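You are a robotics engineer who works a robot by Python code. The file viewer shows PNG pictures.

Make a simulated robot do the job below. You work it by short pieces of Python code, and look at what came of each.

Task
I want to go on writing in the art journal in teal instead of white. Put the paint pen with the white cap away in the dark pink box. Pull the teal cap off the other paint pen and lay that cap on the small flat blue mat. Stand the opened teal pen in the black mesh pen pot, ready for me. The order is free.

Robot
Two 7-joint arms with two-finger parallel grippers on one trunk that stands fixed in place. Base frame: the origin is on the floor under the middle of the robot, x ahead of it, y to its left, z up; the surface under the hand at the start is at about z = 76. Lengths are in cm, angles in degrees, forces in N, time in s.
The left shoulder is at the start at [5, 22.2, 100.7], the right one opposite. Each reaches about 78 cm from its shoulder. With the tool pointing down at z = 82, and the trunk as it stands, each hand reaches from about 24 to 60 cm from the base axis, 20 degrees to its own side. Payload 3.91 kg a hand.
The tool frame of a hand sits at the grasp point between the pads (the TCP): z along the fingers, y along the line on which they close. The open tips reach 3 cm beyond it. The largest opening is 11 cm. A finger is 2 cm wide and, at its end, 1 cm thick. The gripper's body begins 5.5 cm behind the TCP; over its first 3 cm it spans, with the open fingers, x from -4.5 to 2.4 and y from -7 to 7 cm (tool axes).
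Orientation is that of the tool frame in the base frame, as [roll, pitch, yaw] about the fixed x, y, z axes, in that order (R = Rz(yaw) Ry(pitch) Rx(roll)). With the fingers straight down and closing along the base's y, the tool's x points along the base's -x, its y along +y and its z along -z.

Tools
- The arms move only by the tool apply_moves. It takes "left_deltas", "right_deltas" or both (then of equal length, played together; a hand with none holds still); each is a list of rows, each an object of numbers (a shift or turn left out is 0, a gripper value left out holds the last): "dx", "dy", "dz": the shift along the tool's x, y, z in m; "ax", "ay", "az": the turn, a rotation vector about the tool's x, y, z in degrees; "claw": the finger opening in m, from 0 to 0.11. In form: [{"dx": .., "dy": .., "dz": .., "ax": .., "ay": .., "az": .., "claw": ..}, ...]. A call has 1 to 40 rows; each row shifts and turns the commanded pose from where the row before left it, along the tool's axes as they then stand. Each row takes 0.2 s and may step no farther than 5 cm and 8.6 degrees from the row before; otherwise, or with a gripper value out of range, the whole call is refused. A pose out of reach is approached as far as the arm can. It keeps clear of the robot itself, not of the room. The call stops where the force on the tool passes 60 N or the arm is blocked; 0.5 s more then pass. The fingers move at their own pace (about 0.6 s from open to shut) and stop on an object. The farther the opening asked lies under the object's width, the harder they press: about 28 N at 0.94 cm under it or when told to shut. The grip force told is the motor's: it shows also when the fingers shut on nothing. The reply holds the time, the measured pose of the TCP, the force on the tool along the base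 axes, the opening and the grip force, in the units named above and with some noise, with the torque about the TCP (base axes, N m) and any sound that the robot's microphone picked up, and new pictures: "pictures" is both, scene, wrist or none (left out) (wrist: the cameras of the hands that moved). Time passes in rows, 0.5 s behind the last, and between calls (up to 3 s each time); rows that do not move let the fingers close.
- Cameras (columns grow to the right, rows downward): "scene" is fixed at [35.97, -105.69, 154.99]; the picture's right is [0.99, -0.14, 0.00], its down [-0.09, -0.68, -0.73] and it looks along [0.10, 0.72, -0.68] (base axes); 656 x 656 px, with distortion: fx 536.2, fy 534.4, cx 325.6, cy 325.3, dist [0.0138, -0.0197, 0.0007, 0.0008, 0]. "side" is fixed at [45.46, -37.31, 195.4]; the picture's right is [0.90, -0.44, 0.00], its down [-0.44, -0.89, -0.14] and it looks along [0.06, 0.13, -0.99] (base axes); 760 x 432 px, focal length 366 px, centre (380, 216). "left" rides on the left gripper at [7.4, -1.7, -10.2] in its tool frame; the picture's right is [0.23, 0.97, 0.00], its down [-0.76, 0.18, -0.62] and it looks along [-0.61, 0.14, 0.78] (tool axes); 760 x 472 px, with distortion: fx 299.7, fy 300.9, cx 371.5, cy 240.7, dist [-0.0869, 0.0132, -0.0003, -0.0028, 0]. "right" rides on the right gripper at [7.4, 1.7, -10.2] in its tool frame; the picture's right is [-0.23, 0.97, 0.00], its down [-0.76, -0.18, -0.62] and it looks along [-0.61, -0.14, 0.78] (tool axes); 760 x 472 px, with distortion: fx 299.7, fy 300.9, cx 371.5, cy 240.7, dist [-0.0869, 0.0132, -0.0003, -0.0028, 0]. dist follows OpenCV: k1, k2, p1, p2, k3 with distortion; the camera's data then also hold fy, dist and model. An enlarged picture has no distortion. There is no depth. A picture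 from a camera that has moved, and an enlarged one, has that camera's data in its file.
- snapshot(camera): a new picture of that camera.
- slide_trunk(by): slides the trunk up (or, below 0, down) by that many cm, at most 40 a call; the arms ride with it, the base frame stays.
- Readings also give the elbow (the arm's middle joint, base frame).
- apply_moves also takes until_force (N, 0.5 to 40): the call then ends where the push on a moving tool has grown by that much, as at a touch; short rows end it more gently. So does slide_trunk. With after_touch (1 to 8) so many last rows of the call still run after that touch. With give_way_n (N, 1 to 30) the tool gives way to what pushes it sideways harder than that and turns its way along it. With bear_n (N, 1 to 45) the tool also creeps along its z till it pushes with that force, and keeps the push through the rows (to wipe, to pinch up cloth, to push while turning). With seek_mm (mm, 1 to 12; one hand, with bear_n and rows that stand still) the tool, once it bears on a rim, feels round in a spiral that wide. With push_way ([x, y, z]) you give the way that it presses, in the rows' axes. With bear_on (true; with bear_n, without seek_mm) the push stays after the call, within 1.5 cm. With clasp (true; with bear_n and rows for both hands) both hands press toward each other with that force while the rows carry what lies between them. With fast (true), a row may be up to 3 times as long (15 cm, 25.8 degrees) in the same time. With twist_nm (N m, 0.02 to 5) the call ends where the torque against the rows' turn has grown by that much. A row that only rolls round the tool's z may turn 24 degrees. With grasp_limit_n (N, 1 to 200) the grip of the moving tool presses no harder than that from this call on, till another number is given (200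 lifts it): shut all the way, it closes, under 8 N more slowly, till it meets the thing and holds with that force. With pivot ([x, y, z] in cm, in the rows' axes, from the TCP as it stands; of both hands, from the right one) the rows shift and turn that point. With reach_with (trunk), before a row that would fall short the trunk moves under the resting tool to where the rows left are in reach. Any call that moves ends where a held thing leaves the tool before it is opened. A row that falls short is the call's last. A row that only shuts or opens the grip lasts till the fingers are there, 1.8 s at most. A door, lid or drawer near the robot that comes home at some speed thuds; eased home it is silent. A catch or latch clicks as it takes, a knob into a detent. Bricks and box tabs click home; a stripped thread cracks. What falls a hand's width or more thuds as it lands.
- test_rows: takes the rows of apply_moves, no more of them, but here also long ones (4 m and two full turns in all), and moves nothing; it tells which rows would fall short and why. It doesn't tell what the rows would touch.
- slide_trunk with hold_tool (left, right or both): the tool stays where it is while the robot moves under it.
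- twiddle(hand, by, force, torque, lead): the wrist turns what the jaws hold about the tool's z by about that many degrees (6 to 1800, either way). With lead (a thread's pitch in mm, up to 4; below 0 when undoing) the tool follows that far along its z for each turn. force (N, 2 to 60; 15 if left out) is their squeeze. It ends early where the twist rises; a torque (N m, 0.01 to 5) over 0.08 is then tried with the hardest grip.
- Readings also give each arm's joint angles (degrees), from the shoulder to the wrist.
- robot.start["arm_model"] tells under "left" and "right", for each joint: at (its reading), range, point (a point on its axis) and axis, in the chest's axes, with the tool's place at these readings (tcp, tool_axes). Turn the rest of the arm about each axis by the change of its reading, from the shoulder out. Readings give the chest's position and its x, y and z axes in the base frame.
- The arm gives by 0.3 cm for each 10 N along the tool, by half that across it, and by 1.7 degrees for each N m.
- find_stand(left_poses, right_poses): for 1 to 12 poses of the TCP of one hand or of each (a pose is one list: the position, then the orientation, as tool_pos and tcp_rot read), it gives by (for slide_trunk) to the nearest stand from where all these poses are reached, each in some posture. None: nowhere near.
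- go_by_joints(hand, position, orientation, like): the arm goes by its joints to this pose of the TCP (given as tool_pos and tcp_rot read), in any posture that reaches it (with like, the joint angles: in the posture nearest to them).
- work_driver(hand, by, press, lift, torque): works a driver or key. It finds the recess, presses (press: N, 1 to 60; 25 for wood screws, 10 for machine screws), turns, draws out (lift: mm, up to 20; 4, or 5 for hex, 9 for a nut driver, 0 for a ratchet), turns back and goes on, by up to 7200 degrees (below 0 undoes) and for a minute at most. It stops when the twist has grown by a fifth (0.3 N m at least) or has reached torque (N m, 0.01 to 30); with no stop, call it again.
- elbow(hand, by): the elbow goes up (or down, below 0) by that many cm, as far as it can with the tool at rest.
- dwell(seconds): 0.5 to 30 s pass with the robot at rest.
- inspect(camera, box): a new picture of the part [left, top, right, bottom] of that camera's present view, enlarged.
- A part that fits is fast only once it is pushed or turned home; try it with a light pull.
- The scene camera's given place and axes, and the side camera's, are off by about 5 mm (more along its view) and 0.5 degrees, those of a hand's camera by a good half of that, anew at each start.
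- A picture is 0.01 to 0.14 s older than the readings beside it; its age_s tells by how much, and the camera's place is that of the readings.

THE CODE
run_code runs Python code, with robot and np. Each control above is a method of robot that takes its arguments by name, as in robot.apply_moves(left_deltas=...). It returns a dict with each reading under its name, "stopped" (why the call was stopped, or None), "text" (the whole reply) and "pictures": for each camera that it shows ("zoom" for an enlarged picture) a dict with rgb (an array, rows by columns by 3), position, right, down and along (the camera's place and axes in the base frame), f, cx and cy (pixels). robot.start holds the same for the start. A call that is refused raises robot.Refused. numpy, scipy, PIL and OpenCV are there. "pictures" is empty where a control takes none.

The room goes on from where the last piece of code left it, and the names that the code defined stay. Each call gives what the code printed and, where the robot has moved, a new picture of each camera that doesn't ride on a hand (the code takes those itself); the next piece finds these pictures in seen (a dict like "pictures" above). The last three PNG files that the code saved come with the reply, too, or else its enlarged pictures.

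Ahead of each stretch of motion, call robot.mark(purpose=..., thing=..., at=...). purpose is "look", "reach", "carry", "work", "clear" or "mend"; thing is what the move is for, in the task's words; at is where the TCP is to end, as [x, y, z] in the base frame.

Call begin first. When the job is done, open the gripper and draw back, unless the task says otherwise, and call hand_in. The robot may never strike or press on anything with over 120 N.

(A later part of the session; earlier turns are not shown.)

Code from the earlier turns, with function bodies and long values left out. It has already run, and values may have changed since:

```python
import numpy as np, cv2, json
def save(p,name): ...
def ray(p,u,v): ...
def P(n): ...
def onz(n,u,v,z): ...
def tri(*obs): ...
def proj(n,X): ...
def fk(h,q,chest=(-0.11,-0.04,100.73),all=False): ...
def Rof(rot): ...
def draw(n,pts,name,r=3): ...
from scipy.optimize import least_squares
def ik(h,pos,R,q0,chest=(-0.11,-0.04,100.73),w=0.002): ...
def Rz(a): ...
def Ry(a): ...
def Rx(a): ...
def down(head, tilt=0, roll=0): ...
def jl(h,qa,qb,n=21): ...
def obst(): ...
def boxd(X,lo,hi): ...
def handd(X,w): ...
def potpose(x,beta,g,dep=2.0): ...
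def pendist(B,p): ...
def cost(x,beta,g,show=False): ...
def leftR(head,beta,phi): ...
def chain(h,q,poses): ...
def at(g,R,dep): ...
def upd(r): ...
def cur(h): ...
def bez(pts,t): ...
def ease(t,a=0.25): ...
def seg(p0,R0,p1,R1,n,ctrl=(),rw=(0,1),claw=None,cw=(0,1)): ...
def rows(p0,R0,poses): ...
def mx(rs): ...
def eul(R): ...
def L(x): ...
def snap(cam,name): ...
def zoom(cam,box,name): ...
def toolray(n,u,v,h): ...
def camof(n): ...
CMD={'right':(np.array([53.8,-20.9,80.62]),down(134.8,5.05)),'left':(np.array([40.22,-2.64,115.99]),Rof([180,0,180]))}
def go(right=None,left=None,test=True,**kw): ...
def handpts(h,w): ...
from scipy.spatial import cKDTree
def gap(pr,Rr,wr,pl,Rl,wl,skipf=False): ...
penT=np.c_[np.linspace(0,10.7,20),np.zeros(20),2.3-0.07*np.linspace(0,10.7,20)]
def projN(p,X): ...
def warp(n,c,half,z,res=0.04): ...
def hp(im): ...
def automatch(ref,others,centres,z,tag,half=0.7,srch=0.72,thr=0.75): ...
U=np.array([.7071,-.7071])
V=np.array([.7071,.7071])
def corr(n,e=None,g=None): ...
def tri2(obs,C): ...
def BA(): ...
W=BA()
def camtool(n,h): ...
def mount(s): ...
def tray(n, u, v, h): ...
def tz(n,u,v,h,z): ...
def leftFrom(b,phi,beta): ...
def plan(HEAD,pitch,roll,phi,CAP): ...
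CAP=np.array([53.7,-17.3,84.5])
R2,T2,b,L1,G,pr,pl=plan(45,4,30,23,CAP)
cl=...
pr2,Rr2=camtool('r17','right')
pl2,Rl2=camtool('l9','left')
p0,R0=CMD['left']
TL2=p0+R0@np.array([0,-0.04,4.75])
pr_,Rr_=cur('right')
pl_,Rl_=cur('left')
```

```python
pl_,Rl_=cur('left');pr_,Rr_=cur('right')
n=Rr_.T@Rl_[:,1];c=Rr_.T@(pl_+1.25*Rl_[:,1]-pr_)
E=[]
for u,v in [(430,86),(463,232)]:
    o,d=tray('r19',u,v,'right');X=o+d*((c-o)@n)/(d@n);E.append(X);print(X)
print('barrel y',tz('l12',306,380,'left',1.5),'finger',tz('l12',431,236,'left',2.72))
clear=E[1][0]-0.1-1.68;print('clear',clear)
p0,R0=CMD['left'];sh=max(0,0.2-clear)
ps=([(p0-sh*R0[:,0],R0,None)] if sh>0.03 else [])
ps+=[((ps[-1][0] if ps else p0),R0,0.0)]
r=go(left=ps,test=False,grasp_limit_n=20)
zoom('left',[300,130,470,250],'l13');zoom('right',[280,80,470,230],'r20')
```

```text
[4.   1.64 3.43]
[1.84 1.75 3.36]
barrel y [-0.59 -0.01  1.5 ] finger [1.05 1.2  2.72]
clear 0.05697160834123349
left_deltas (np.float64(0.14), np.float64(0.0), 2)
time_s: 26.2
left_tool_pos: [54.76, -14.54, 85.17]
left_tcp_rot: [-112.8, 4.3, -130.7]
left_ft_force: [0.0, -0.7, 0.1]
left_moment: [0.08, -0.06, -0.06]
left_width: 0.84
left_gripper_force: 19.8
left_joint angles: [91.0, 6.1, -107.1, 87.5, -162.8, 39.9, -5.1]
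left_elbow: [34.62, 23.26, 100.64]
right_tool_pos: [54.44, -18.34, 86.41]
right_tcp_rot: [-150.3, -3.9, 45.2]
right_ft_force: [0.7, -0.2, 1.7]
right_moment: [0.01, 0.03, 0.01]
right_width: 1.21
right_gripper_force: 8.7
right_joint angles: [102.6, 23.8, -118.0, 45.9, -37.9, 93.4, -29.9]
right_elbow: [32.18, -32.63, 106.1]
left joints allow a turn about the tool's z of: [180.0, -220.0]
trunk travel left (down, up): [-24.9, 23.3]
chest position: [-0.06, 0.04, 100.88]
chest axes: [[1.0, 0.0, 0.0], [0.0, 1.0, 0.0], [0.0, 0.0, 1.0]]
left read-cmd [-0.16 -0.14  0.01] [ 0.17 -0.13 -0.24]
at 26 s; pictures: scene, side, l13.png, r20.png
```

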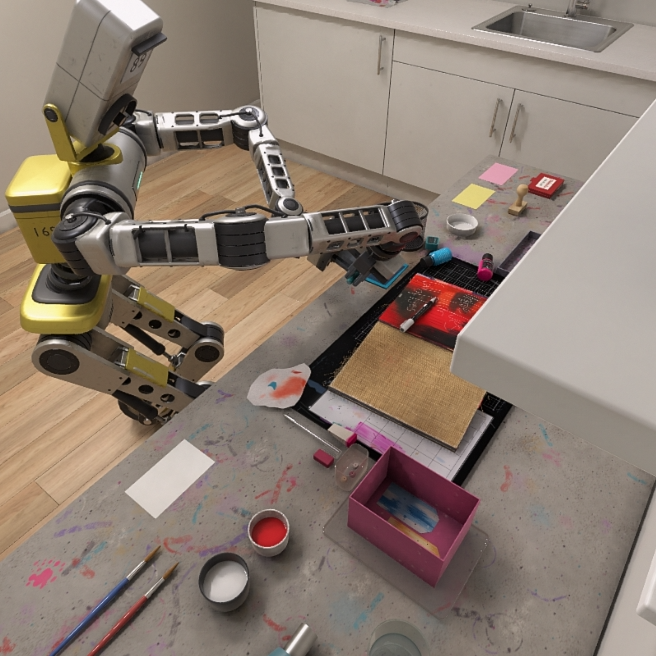

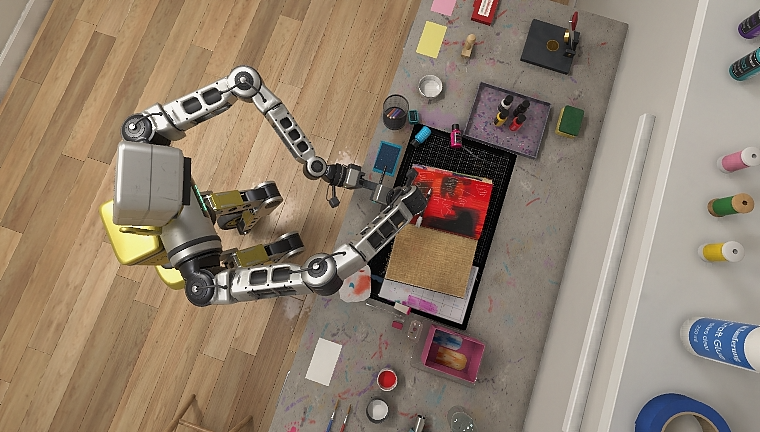

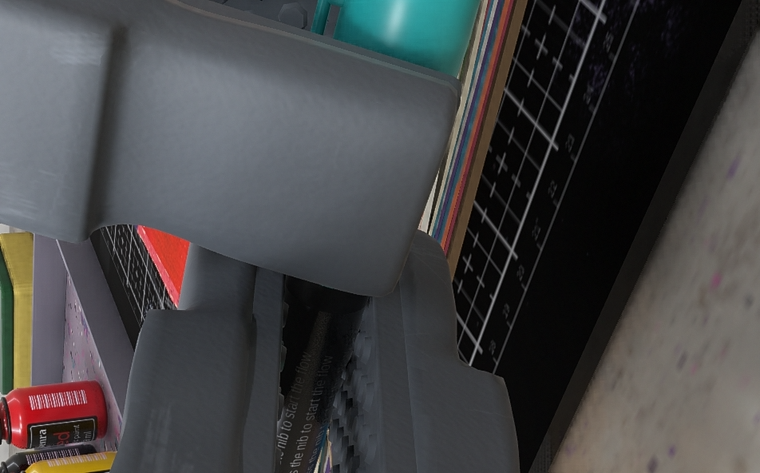

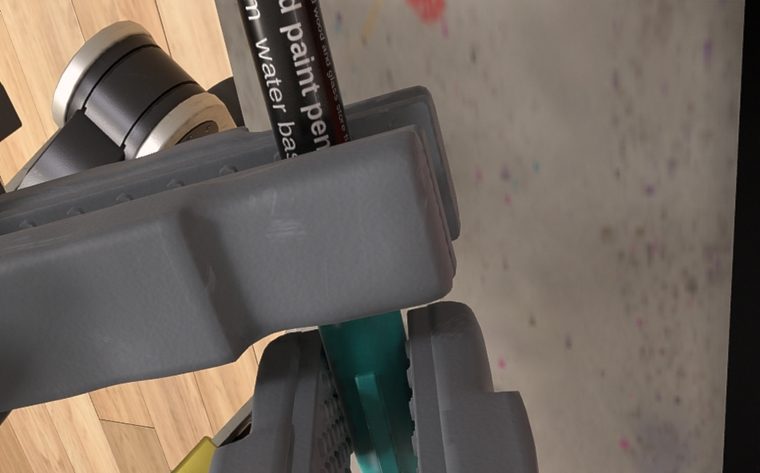

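```python
p0,R0=CMD['right']
robot.mark(purpose='work',thing='teal cap, pulled off the pen',at=L(p0-4.2*b))
ps=[(p0-s*b,R0,0.0) for s in (0.02,0.2,0.5,0.8,1.0)]
r=go(right=ps,grasp_limit_n=15)
zoom('left',[280,70,500,250],'l14');zoom('right',[280,80,470,230],'r21');zoom('scene',[320,240,400,320],'sc13')
```

```text
right_deltas (np.float64(0.3), np.float64(0.0), 5)
every row is in reach
time_s: 27.4
left_tool_pos: [54.81, -14.53, 85.2]
left_tcp_rot: [-112.7, 4.3, -130.7]
left_ft_force: [-0.3, 0.4, -0.5]
left_moment: [-0.02, 0.02, -0.02]
left_width: 0.83
left_gripper_force: 20.1
left_joint angles: [91.2, 6.2, -107.0, 87.5, -162.6, 39.9, -5.2]
left_elbow: [34.62, 23.26, 100.64]
right_tool_pos: [53.73, -19.04, 86.32]
right_tcp_rot: [-150.1, -3.9, 45.0]
right_ft_force: [0.3, 0.2, -0.1]
right_moment: [0.04, -0.01, 0.03]
right_width: 1.16
right_gripper_force: 14.0
right_joint angles: [104.5, 25.7, -120.9, 49.3, -35.7, 91.9, -30.1]
right_elbow: [31.72, -33.88, 106.73]
right joints allow a turn about the tool's z of: [210.0, -150.0]
trunk travel left (down, up): [-24.9, 23.3]
chest position: [-0.0, -0.09, 100.62]
chest axes: [[1.0, 0.0, 0.0], [0.0, 1.0, 0.0], [0.0, 0.0, 1.0]]
heard: pop
right read-cmd [ 0.04 -0.15 -0.04] [-0.14  0.   -0.01]
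at 27 s; pictures: scene, side, l14.png, r21.png, sc13.png
```

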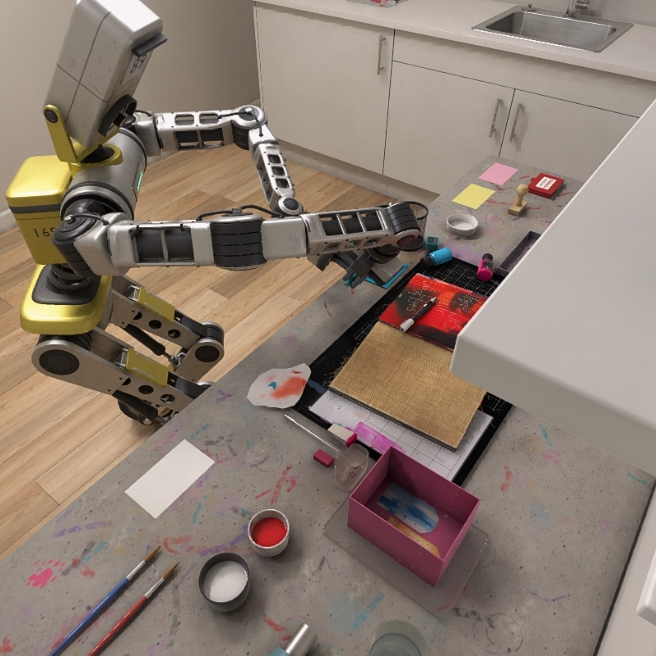

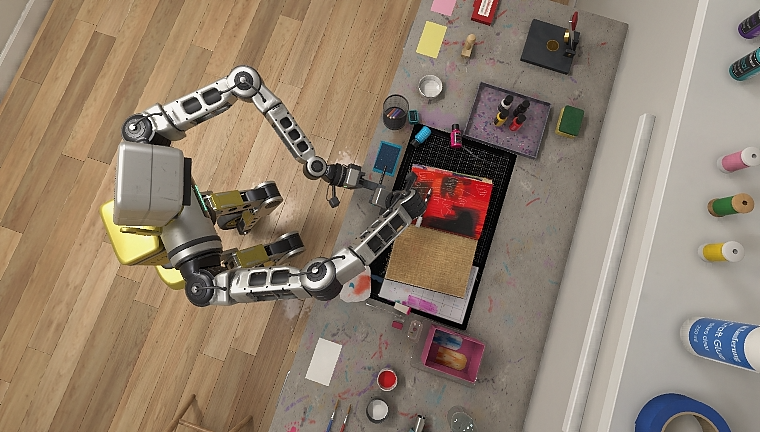

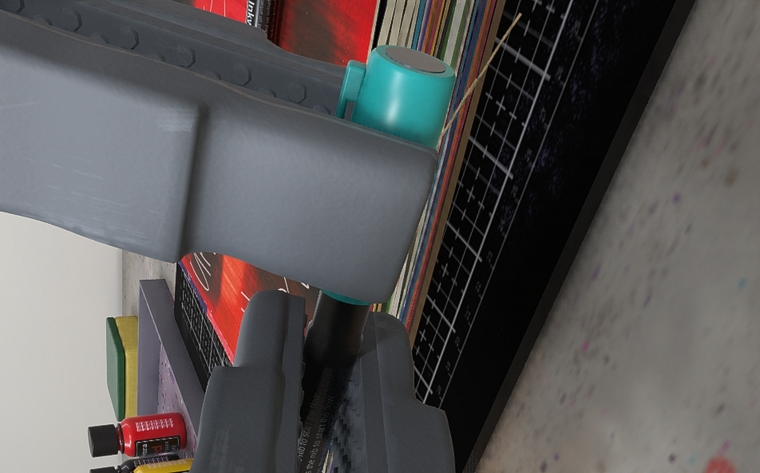

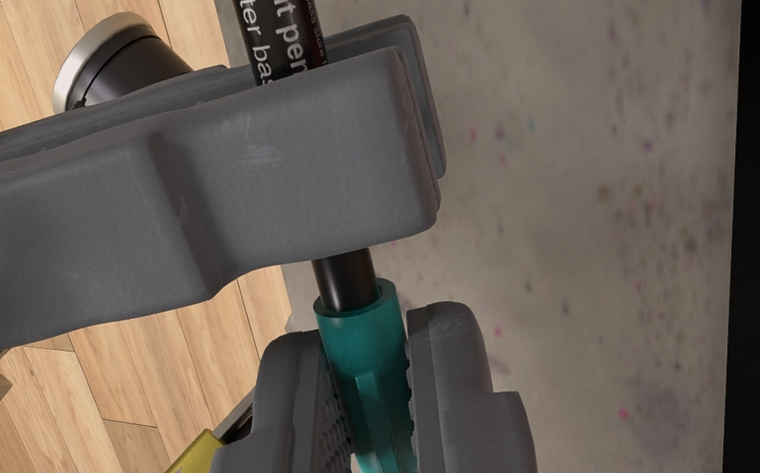

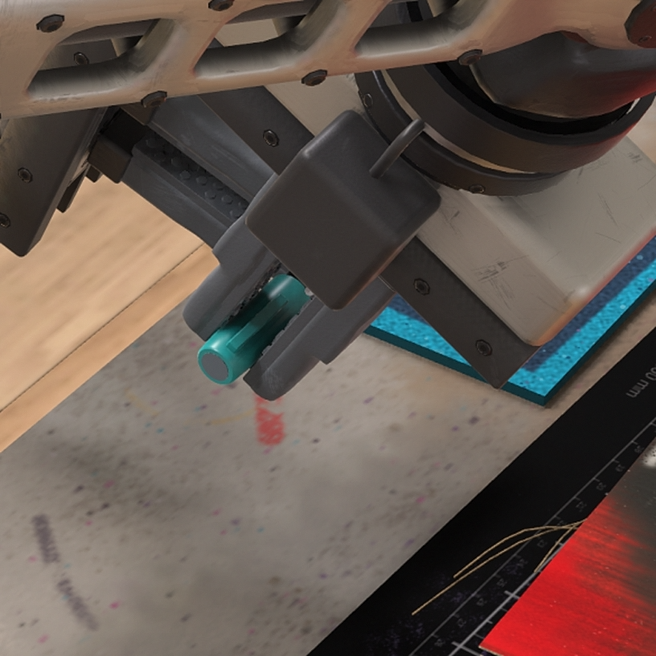

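```python
p0,R0=CMD['right']
ps=[(p0-s*b,R0,None) for s in (0.15,0.6,1.4,2.3,3.0,3.3)]
r=go(right=ps,grasp_limit_n=9)
zoom('left',[280,70,500,250],'l15');zoom('right',[250,30,470,230],'r22');zoom('scene',[300,230,400,320],'sc14')
```

```text
right_deltas (np.float64(0.9), np.float64(0.0), 6)
every row is in reach
time_s: 28.8
left_tool_pos: [54.78, -14.55, 85.18]
left_tcp_rot: [-112.7, 4.1, -130.5]
left_ft_force: [-0.5, 0.0, -0.1]
left_moment: [0.02, 0.0, -0.01]
left_width: 0.83
left_gripper_force: 19.6
left_joint angles: [91.2, 6.1, -107.0, 87.6, -162.6, 39.9, -5.2]
left_elbow: [34.62, 23.26, 100.64]
right_tool_pos: [51.37, -21.35, 86.2]
right_tcp_rot: [-150.1, -3.9, 45.0]
right_ft_force: [0.1, -0.1, -0.1]
right_moment: [0.0, -0.02, 0.0]
right_width: 1.2
right_gripper_force: 9.1
right_joint angles: [107.2, 33.1, -121.7, 59.8, -37.5, 89.1, -28.7]
right_elbow: [30.17, -37.02, 107.58]
right joints allow a turn about the tool's z of: [210.0, -150.0]
trunk travel left (down, up): [-24.9, 23.3]
chest position: [-0.0, -0.09, 100.62]
chest axes: [[1.0, 0.0, 0.0], [0.0, 1.0, 0.0], [0.0, 0.0, 1.0]]
right read-cmd [-0.02 -0.1  -0.01] [-0.14  0.   -0.01]
at 29 s; pictures: scene, side, l15.png, r22.png, sc14.png
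```

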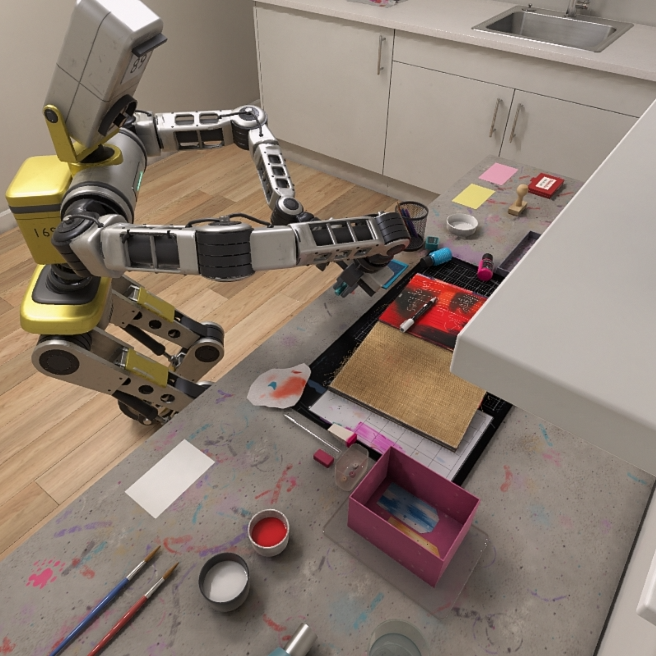

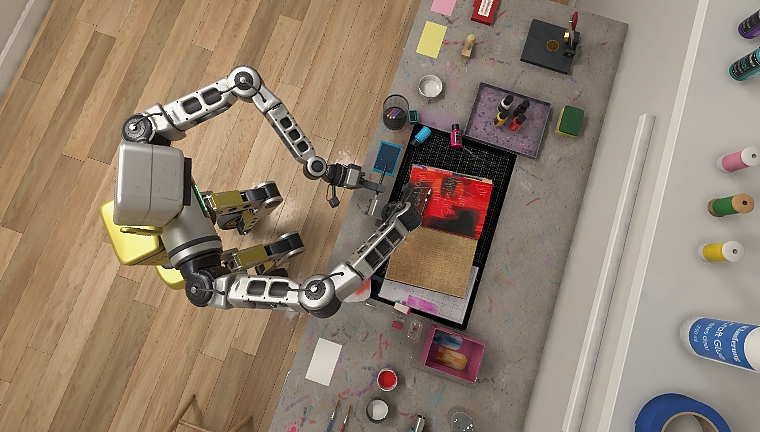

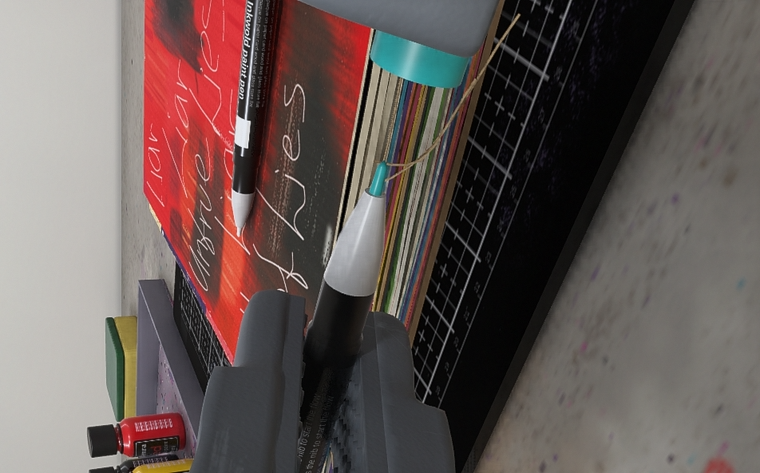

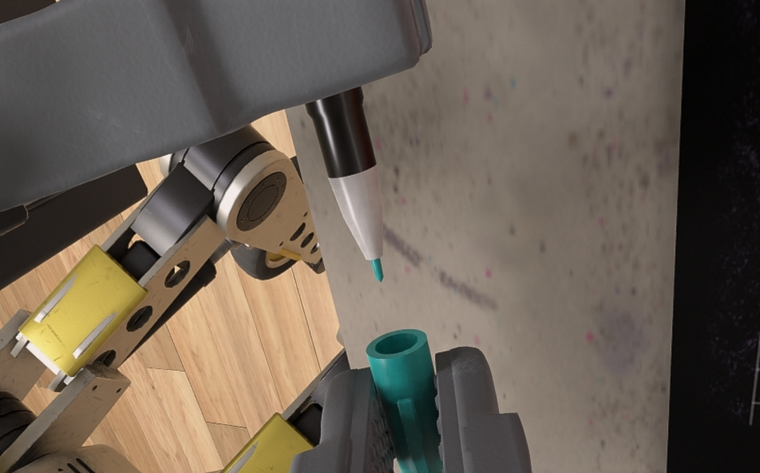

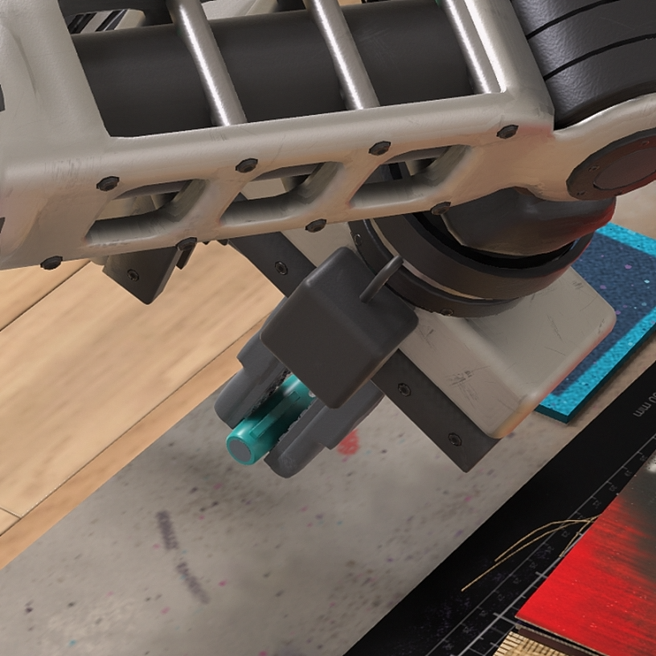

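```python
print('nib',tz('l15',384,162,'left',1.2),'cone base',tz('l15',350,282,'left',1.33))
# rim fit from outer-edge points of the rim's top
RP={'sc5':[(217.5,176),(463,187),(336,116.5)],'sd5':[(227,165),(461,167),(343,56)],'l3':[(238,323),(494,325),(367,422)]}
def fr(x):
    c=x[:3];return np.array([np.linalg.norm(onz(corr(n),u,v,c[2])[:2]-c[:2])-x[3] for n in RP for u,v in RP[n]])
s=least_squares(fr,[72.1,5.7,85.8,4.1]);print(s.x,s.fun)
POT=s.x[:2];RIM=s.x[2]
feet=[tri((corr('sc5'),333,362),(corr('sd5'),336,189),(corr('l3'),433,194))[0],tri((corr('sc5'),356,371),(corr('sd5'),360,193))[0],tri((corr('sc5'),382,384),(corr('sd5'),384,204))[0]]
PEN=[(f,W[k]) for f,k in zip(feet,['pt1','pt2','pt3'])]
for f,t in PEN: print([(round(float((x[:2]-POT)@U),2),round(float((x[:2]-POT)@V),2),round(float(x[2]),2)) for x in (f,t)])
O,rad=obst()
MAT=np.mean([W[k] for k in('m1','m2','m3','m4')],0);print('mat',MAT)
L2=down(-43,87);GP=np.r_[POT-2.6*U+0.2*V,RIM+1.5+7.2];TLh=at(GP,L2,1.5)
R3=down(45,10);T3=at(MAT,R3,2.2);T3[2]=MAT[2]+3.05
pl=seg(*CMD['left'],TLh,L2,20,ctrl=[np.array([56,-7,91]),TLh+[-6,-2,0.8]],rw=(0.05,0.9));pl=pl+[pl[-1]]*1
pr=[(*CMD['right'],None)]*6+seg(*CMD['right'],T3+[0,0,1.2],R3,15,ctrl=[T3+[-1,-1,7]],rw=(0,0.9))
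penL=np.c_[np.linspace(-7.2,4.6,25),np.zeros(25),1.5-0.07*np.linspace(-7.2,4.6,25)]
OT=cKDTree(O)
print('pen-pot',[round(float(OT.query(penL@a[1].T+a[0])[0].min()),1) for a in pl])
print('hand-pot',[round(float(OT.query(np.vstack(handpts('left',1))@a[1].T+a[0])[0].min()),1) for a in pl])
print('rhand-pot',[round(float(OT.query(np.vstack(handpts('right',1.2))@a[1].T+a[0])[0].min()),1) for a in pr+[(T3,R3,0)]])
print('hands',[float(gap(a[0],a[1],1.2,c[0],c[1],1)) for a,c in zip(pr,pl)])
print('butt z',[round(float((penL@a[1].T+a[0])[:,2].min()),1) for a in pl],'u',[round(float((a[0]+1.5*a[1][:,2])[:2]@U),1) for a in pl])
go(right=pr+[(T3,R3,None)]*2,left=pl+[(TLh-[0,0,4],L2,None),(TLh-[0,0,7.4],L2,None)],test='only')
```

```text
nib [ 4.26 -0.06  1.2 ] cone base [ 2.23 -0.07  1.33]
[72.07  5.62 85.97  4.09] [ 0.01  0.    0.   -0.03 -0.   -0.03 -0.    0.03  0.01]
[(-1.02, 3.31, 76.49), (-0.88, -5.96, 90.48)]
[(-0.11, 3.46, 76.45), (0.02, -6.2, 90.2)]
[(0.93, 3.41, 76.33), (0.93, -5.98, 90.49)]
mat [63.54 -5.71 76.53]
pen-pot [14.0, 13.5, 12.7, 11.6, 10.3, 9.0, 7.9, 7.0, 6.2, 5.4, 4.6, 3.7, 2.9, 2.3, 1.7, 1.5, 1.6, 1.8, 1.9, 2.0, 2.0]
hand-pot [16.8, 16.4, 15.7, 14.8, 13.6, 12.5, 11.3, 9.7, 7.9, 6.2, 4.7, 3.4, 2.9, 2.9, 3.0, 3.4, 4.2, 4.8, 5.1, 5.3, 5.3]
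rhand-pot [19.8, 19.8, 19.8, 19.8, 19.8, 19.8, 19.6, 18.9, 17.7, 16.1, 14.4, 12.8, 11.1, 9.4, 7.8, 6.2, 4.6, 3.2, 2.1, 1.5, 1.3, 0.8]
hands [4.5, 4.9, 5.8, 7.3, 8.0, 8.2, 8.8, 9.5, 10.0, 9.8, 9.4, 8.8, 8.3, 7.8, 7.4, 6.9, 6.2, 5.5, 5.2, 5.2, 5.2]
butt z [84.5, 84.9, 85.5, 85.8, 86.0, 86.1, 86.2, 86.2, 86.3, 86.4, 86.5, 86.6, 86.8, 87.0, 87.3, 87.5, 87.5, 87.5, 87.5, 87.4, 87.4] u [50.3, 50.0, 49.6, 49.0, 48.3, 47.5, 46.8, 46.2, 45.6, 45.0, 44.6, 44.1, 43.8, 43.6, 43.5, 43.6, 43.8, 44.1, 44.3, 44.4, 44.4]
right_deltas (np.float64(1.89), np.float64(3.02), 23)
left_deltas (np.float64(4.0), np.float64(7.46), 23)
every row is in reach
at 29 s; pictures: scene, side
```

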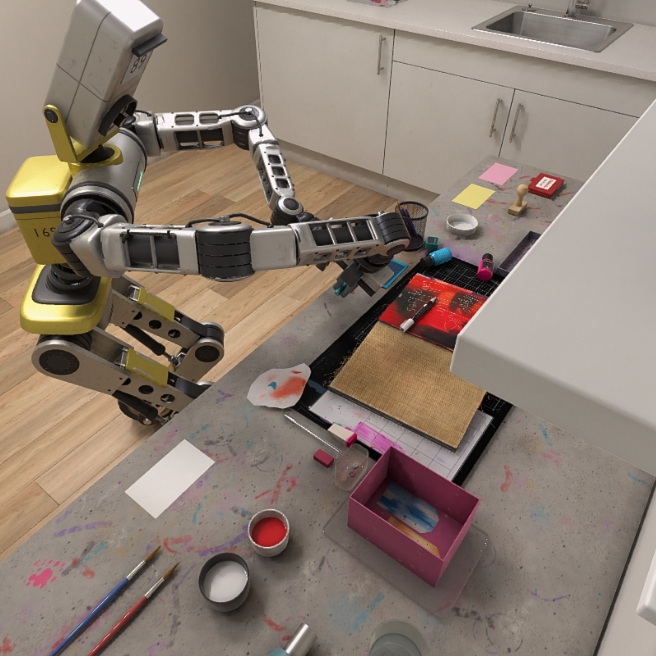

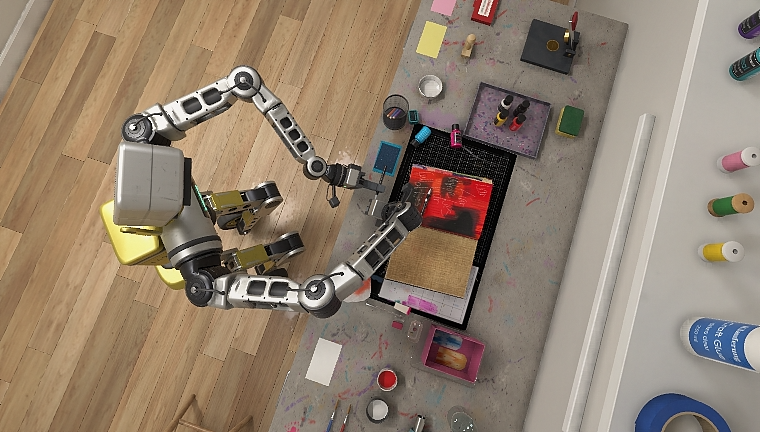

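```python
R3=down(15,9.5);MC=MAT-np.r_[0.5*V,0];T3=at(MC,R3,2.2);T3[2]=MAT[2]+3.05
TLh=at(GP+[0,0,0.3],L2,1.5)
pl=seg(*CMD['left'],TLh,L2,20,ctrl=[np.array([56,-7,92]),TLh+[-7,-1.2,1.2]],rw=(0.05,0.9));pl=pl+[pl[-1]]*1
pr=[(*CMD['right'],None)]*6+seg(*CMD['right'],T3+[0,0,1.0],R3,15,ctrl=[T3+[-1,-1,7]],rw=(0,0.85))
a1=[round(float(OT.query(penL@a[1].T+a[0])[0].min()),1) for a in pl]
a2=[round(float(OT.query(np.vstack(handpts('left',1))@a[1].T+a[0])[0].min()),1) for a in pl]
a3=[round(float(OT.query(np.vstack(handpts('right',2.6))@a[1].T+a[0])[0].min()),1) for a in pr+[(T3,R3,0)]]
a4=[float(gap(a[0],a[1],1.2,c[0],c[1],1)) for a,c in zip(pr,pl)]+[gap(T3,R3,1.2,TLh-[0,0,7.6],L2,1)]
print(min(a1),min(a2),min(a3),min(a4))
if min(a1)>1.7 and min(a2)>2.5 and min(a3)>2.5 and min(a4)>3:
    robot.mark(purpose='carry',thing='teal cap to the blue mat, and opened teal pen to the pen pot',at=L(T3))
    r=go(right=pr,left=pl)
    snap('left','l16');snap('right','r23');zoom('side',[345,70,445,150],'sd7')
```

```text
2.0 3.6 4.9 4.5
right_deltas (np.float64(1.86), np.float64(4.7), 21)
left_deltas (np.float64(2.05), np.float64(7.46), 21)
every row is in reach
time_s: 33.5
left_tool_pos: [69.17, 8.47, 95.07]
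left_tcp_rot: [-177.9, -86.9, -44.8]
left_ft_force: [0.3, -0.3, 0.9]
left_moment: [-0.01, 0.01, 0.01]
left_width: 0.83
left_gripper_force: 20.0
left_joint angles: [94.8, 31.7, -108.0, 69.3, -115.4, -12.0, 33.8]
left_elbow: [31.23, 36.06, 102.18]
right_tool_pos: [62.99, -6.31, 80.59]
right_tcp_rot: [179.9, -9.5, 14.9]
right_ft_force: [0.4, 0.4, -0.5]
right_moment: [-0.01, 0.02, 0.01]
right_width: 1.2
right_gripper_force: 8.7
right_joint angles: [99.3, -1.4, -126.2, 35.7, -57.0, 68.7, 15.9]
right_elbow: [34.39, -19.83, 104.33]
left joints allow a turn about the tool's z of: [240.0, -140.0]
right joints allow a turn about the tool's z of: [160.0, -190.0]
trunk travel left (down, up): [-24.9, 23.3]
chest position: [-0.0, -0.09, 100.62]
chest axes: [[1.0, 0.0, 0.0], [0.0, 1.0, 0.0], [0.0, 0.0, 1.0]]
right read-cmd [ 0.15 -0.16  0.01] [-0.1  -0.03 -0.12]
left read-cmd [-0.11 -0.15  0.03] [ 0.15 -0.01  0.3 ]
at 33 s; pictures: scene, side, l16.png, r23.png, sd7.png
```

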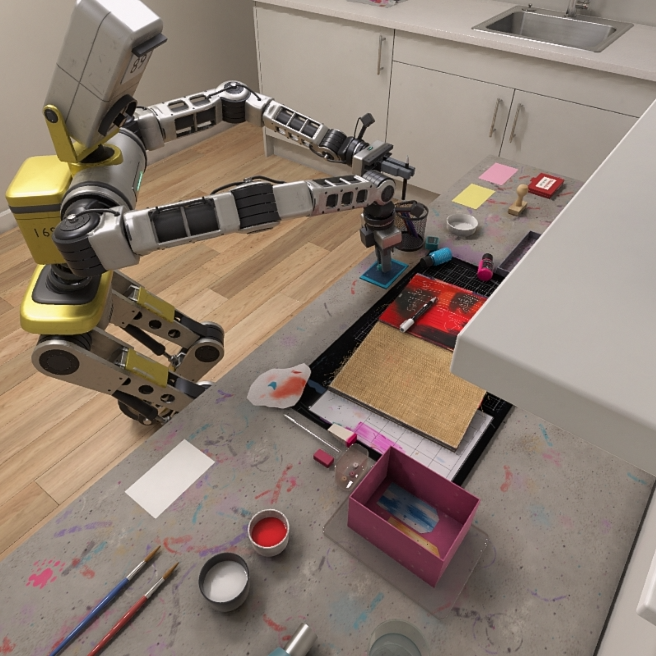

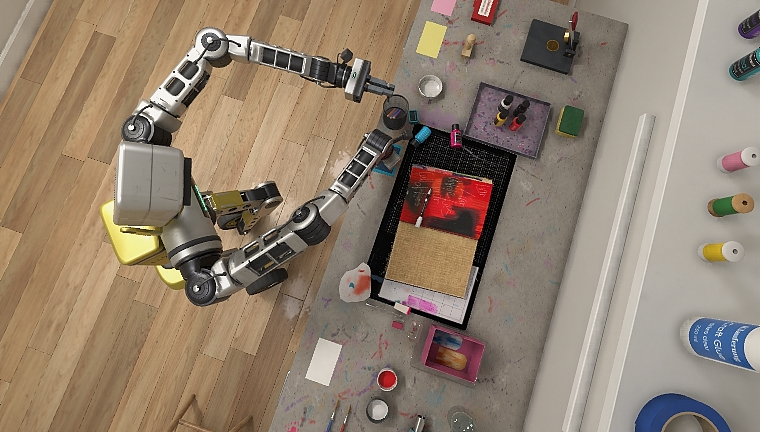

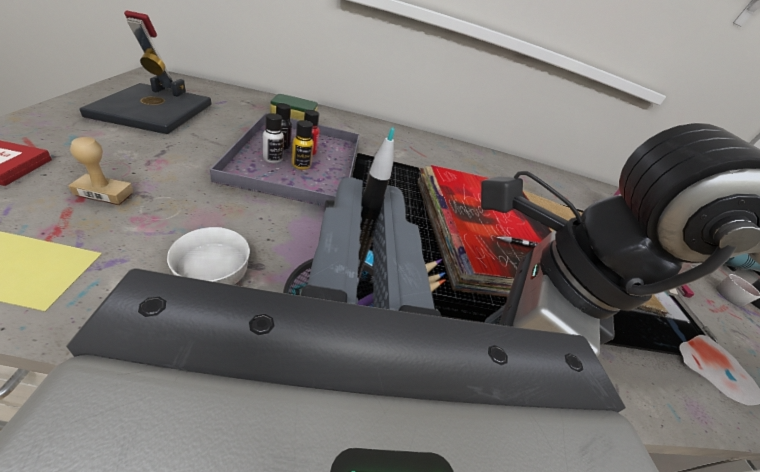

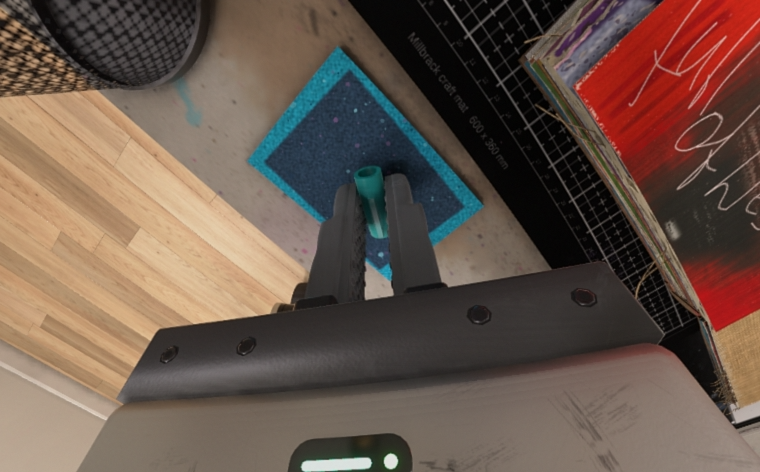

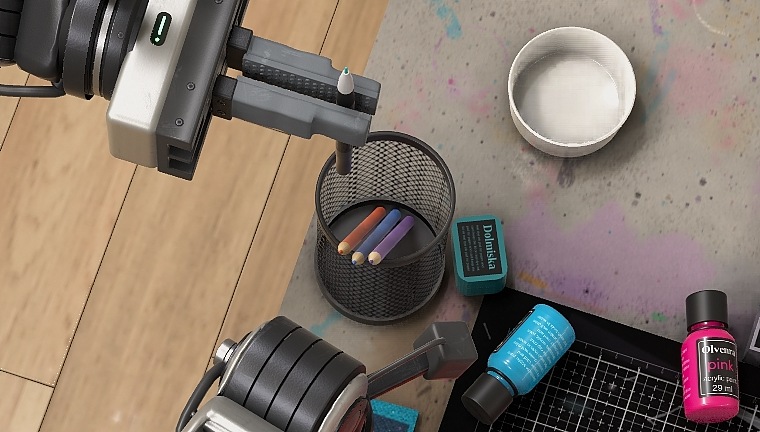

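```python
print([onz(corr('r23'),u,v,76.53) for u,v in [(247.5,160.5),(338,46),(482.5,206)]],[W[k] for k in('m1','m2','m3')])
p0,R0=CMD['right']
robot.mark(purpose='carry',thing='teal cap, onto the blue mat',at=L(T3))
r=go(right=[(p0-[0,0,d],R0,None) for d in (0.4,0.75,1.0,1.15)],until_force=2.5)
zoom('right',[300,130,470,250],'r24');zoom('scene',[365,145,455,255],'sc15');zoom('side',[365,75,425,130],'sd8')
```

```text
[array([64.47,  0.73, 76.53]), array([69.84, -4.14, 76.53]), array([ 62.6 , -12.07,  76.53])] [array([64.46,  0.77, 76.53]), array([69.9 , -4.1 , 76.59]), array([ 62.59, -12.21,  76.6 ])]
right_deltas (np.float64(0.4), np.float64(0.0), 4)
every row is in reach
time_s: 35.1
left_tool_pos: [69.16, 8.49, 95.05]
left_tcp_rot: [-178.1, -86.9, -44.5]
left_ft_force: [0.2, -0.1, -0.6]
left_moment: [-0.01, -0.01, 0.01]
left_width: 0.83
left_gripper_force: 19.7
left_joint angles: [94.8, 31.7, -108.0, 69.4, -115.4, -12.0, 33.8]
left_elbow: [31.34, 36.34, 102.4]
right_tool_pos: [62.96, -6.27, 79.65]
right_tcp_rot: [179.9, -9.5, 14.9]
right_ft_force: [-0.1, -0.1, 0.8]
right_moment: [0.02, 0.0, -0.03]
right_width: 1.2
right_gripper_force: 9.2
right_joint angles: [98.1, -1.6, -126.3, 35.0, -57.4, 67.9, 15.6]
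right_elbow: [34.56, -19.95, 103.54]
right joints allow a turn about the tool's z of: [160.0, -190.0]
trunk travel left (down, up): [-24.9, 23.4]
chest position: [-0.0, -0.09, 100.62]
chest axes: [[1.0, 0.0, 0.0], [0.0, 1.0, 0.0], [0.0, 0.0, 1.0]]
stopped in row 4 (right hand): the force on the tool changed by as much as was asked; the commanded pose now lies on the row's line, as far along as the tool got
right read-cmd [ 0.12 -0.12  0.22] [-0.1  -0.03 -0.12]
at 35 s; pictures: scene, side, r24.png, sc15.png, sd8.png
```

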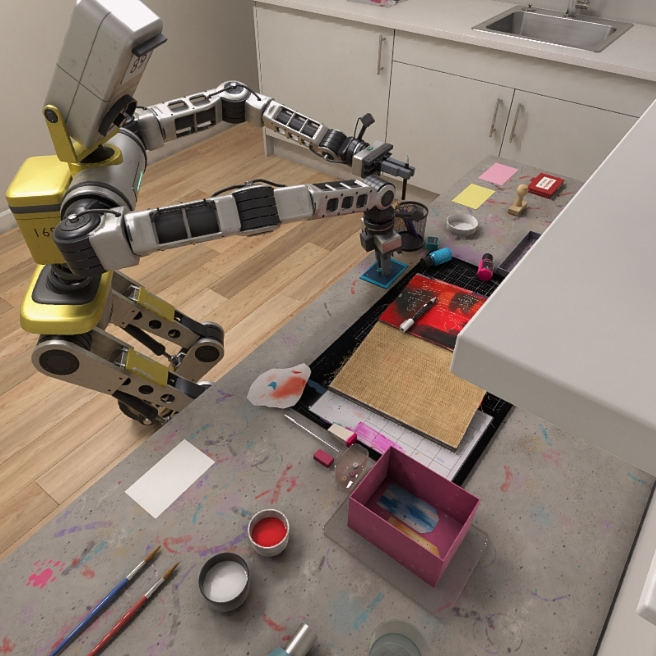

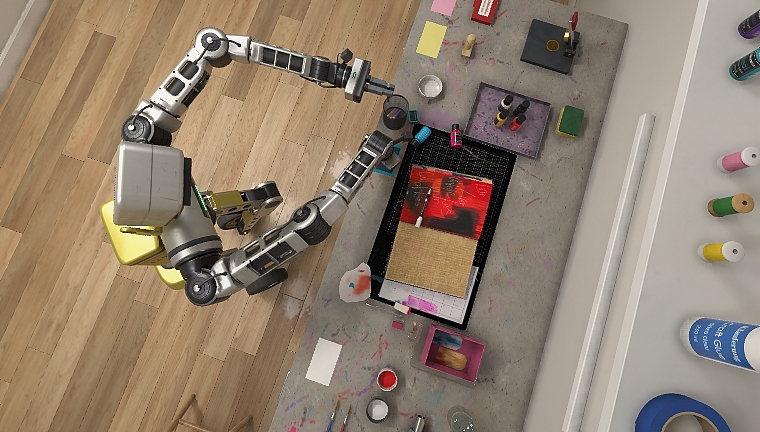

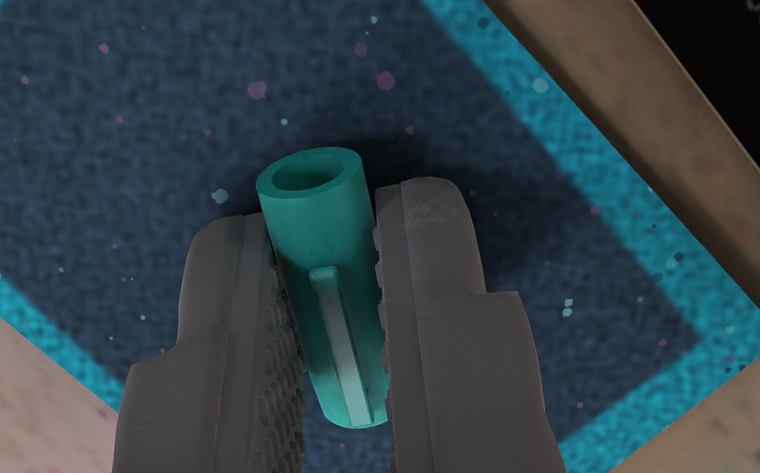

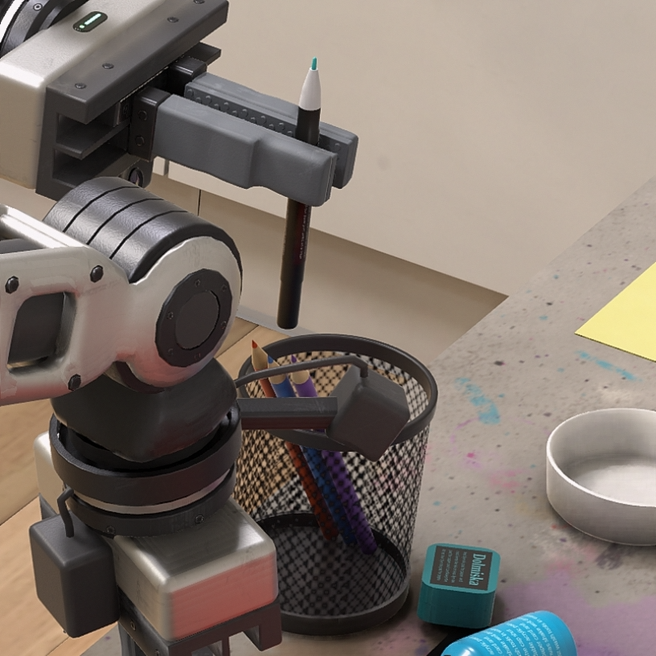

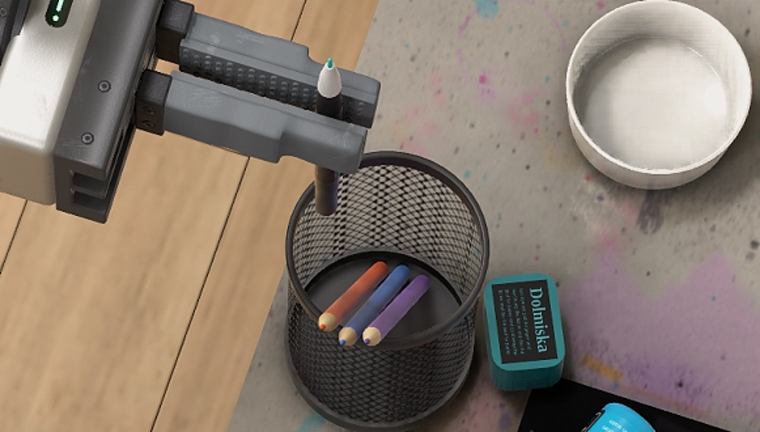

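```python
CMD['right']=(np.array([62.9,-6.22,79.64]),R3)
foot,e1=tri((corr('sc15'),287,321),(corr('sd8'),326,205));nib,e2=tri((corr('sc15'),315,57),(corr('sd8'),330,58))
for X in(foot,nib): print(X,(X[:2]-POT)@U,(X[:2]-POT)@V,cur('left')[1].T@(X-cur('left')[0]))
print(e1,e2)
# side box of the gripper
tp,tR=np.array([52.33,-20.8,79.02]),down(119.8,0)
for (u,v,x) in [(405,289,-4.5),(490,248,-4.5),(218,322,-2.4),(555,150,-2.4)]:
    o,d=ray(corr('sc11'),u,v);o=tR.T@(o-tp);d=tR.T@d;print('body',o+d*(x-o[0])/d[0])
w=W['wtip']-W['wend'];LW=np.linalg.norm(w);w/=LW;hw=np.degrees(np.arctan2(w[1],w[0]));print(LW,hw,w)
GW=W['wmouth']+1.35*w;BOX=np.mean([W[k] for k in('b1','b2','b3','b4')],0);print(GW,BOX)
for t in [3,4,5,6,7,8,10]:
    R4=down(hw,t);T4=at(GW,R4,2.25)
    print(t,np.linalg.norm(T4-19*R4[:,2]-[5,-22.31,100.62]).round(2),robot.test_rows(right_deltas=rows(*CMD['right'],[(CMD['right'][0]+[0,0,6],R3,None),(T4+[0,0,3],R4,None),(T4,R4,None)]))['text'][:200])
for t in [17,18,19,20,21,23]:
    R5=down(-45,t);T5=at(np.r_[BOX[:2]-1.85*U,78.6],R5,2.25)
    print(t,np.linalg.norm(T5-19*R5[:,2]-[5,-22.31,100.62]).round(2),robot.test_rows(right_deltas=rows(*CMD['right'],[(T4+[0,0,3],R4,None),(T5+[0,0,9],R5,None),(T5,R5,None)]))['text'][:200])
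```

```text
[70.18  7.44 88.01] -2.6279129467672395 -0.04868875334001029 [-6.95  0.1   1.84]
[70.13  7.52 99.4 ] -2.719835946767247 -0.027475753340018894 [4.42 0.05 1.13]
[0.01, 0.01] [0.01, 0.01]
body [-4.5  -1.21 -6.  ]
body [-4.5   1.55 -5.9 ]
body [-2.4  -5.37 -5.67]
body [-2.4   5.57 -5.71]
13.317451140360426 44.01034707944561 [ 0.72  0.69 -0.02]
[ 64.68 -27.69  81.22] [ 53.48 -68.93  85.04]
3 59.23 right hand would fall short: row 2, 3 (row 2: the arm is stretched; short by 2.3 cm and 3.0 degrees; no clear posture reaches the last pose from here; it does with the tool turned by [0.0, -15.0, -1.0
4 59.0 right hand would fall short: row 2, 3 (row 2: the arm is stretched; short by 1.6 cm and 2.0 degrees; no clear posture reaches the last pose from here; it does with the tool turned by [0.0, -15.0, -1.0
5 58.76 right hand would fall short: row 2 (row 2: the arm is stretched; short by 0.8 cm and 1.0 degrees; another posture of the arm reaches the last pose; with reach_with the robot looks for a place from whi
6 58.52 every row is in reach
7 58.29 every row is in reach
8 58.06 every row is in reach
10 57.6 every row is in reach
17 59.23 right hand would fall short: row 2, 3 (row 2: the arm is stretched; short by 2.4 cm and 5.0 degrees; no clear posture reaches the last pose from here; it does with the tool turned by [-1.0, -29.0, 6.0
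18 58.88 right hand would fall short: row 2, 3 (row 2: the arm is stretched; short by 1.6 cm and 3.0 degrees; no clear posture reaches the last pose from here; it does with the tool turned by [-11.0, -11.0, 0.
19 58.53 right hand would fall short: row 2 (row 2: the arm is stretched; short by 0.6 cm and 1.0 degrees; another posture of the arm reaches the last pose; with reach_with the robot looks for a place from whi
20 58.18 every row is in reach
21 57.84 every row is in reach
23 57.17 every row is in reach
at 35 s; pictures: scene, side
```

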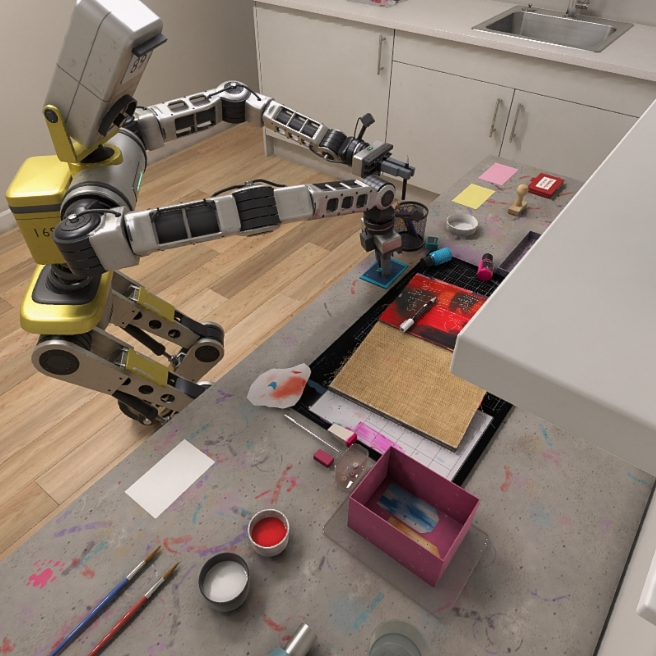

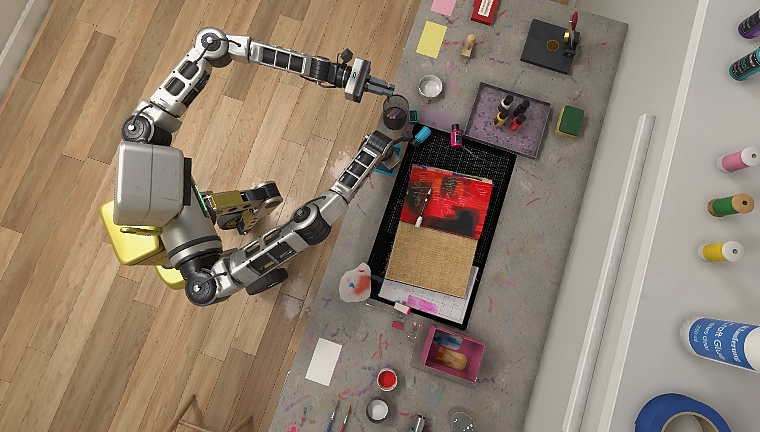

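```python
p0,R0=CMD['right']
robot.mark(purpose='clear',thing='teal cap on the blue mat',at=L(p0+[0,0,0.1]))
r=go(right=[(p0,R0,1.7),(p0+[0,0,0.1],R0,2.7)],test=False)
zoom('right',[250,90,510,270],'r25')
p0,R0=CMD['left']
dz=(cur('left')[0][2]-0.04-1.03)-(RIM+0.35);print('down',dz)
TLp=p0+np.r_[0.1*U+0.35*V,-dz]
print('clear',(handd((O-(TLp+cur('left')[0]-p0))@R0,2.2)-rad)[360:].min())
robot.mark(purpose='carry',thing='opened teal pen, into the black mesh pen pot',at=L(TLp))
r=go(left=seg(p0,R0,TLp,R0,9,ctrl=[p0+np.r_[0.1*U+0.35*V,-2]]),until_force=4)
zoom('scene',[365,160,455,255],'sc16');zoom('side',[365,80,425,135],'sd9')
```

```text
right_deltas (np.float64(0.1), np.float64(0.0), 2)
time_s: 35.9
left_tool_pos: [69.17, 8.48, 95.06]
left_tcp_rot: [-178.0, -86.9, -44.8]
left_ft_force: [0.3, -0.1, 0.3]
left_moment: [-0.02, -0.02, 0.02]
left_width: 0.83
left_gripper_force: 19.8
left_joint angles: [94.8, 31.7, -108.0, 69.4, -115.4, -12.0, 33.8]
left_elbow: [31.26, 35.79, 102.3]
right_tool_pos: [62.95, -6.27, 79.64]
right_tcp_rot: [179.9, -9.5, 14.9]
right_ft_force: [-0.1, 0.0, 0.4]
right_moment: [0.01, 0.03, -0.01]
right_width: 2.69
right_gripper_force: 0.1
right_joint angles: [98.0, -1.6, -126.3, 35.1, -57.3, 67.9, 15.6]
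right_elbow: [34.56, -19.95, 103.54]
right joints allow a turn about the tool's z of: [160.0, -190.0]
trunk travel left (down, up): [-24.9, 23.4]
chest position: [-0.0, -0.09, 100.62]
chest axes: [[1.0, 0.0, 0.0], [0.0, 1.0, 0.0], [0.0, 0.0, 1.0]]
right read-cmd [ 0.05 -0.05 -0.1 ] [-0.1  -0.03 -0.12]
down 7.673933427291189
clear 0.8750362051945307
left_deltas (np.float64(1.14), np.float64(0.0), 9)
every row is in reach
time_s: 39.5
left_tool_pos: [69.34, 8.6, 87.47]
left_tcp_rot: [-178.2, -86.9, -44.6]
left_ft_force: [0.9, -0.5, -0.4]
left_moment: [0.02, 0.02, 0.0]
left_width: 0.83
left_gripper_force: 19.5
left_joint angles: [84.6, 29.2, -106.2, 63.2, -115.2, -18.0, 27.8]
left_elbow: [31.5, 35.29, 97.9]
right_tool_pos: [63.0, -6.35, 79.7]
right_tcp_rot: [179.9, -9.5, 14.9]
right_ft_force: [-0.1, -0.1, -0.3]
right_moment: [-0.01, 0.03, -0.02]
right_width: 2.69
right_gripper_force: 0.0
right_joint angles: [98.1, -1.6, -126.3, 35.0, -57.3, 68.0, 15.6]
right_elbow: [34.63, -19.7, 103.67]
left joints allow a turn about the tool's z of: [230.0, -150.0]
trunk travel left (down, up): [-24.9, 23.4]
chest position: [-0.0, -0.09, 100.62]
chest axes: [[1.0, 0.0, 0.0], [0.0, 1.0, -0.0001], [0.0, 0.0001, 1.0]]
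left read-cmd [-0.26 -0.19  0.1 ] [0.14 0.01 0.2 ]
at 39 s; pictures: scene, side, r25.png, sc16.png, sd9.png
```

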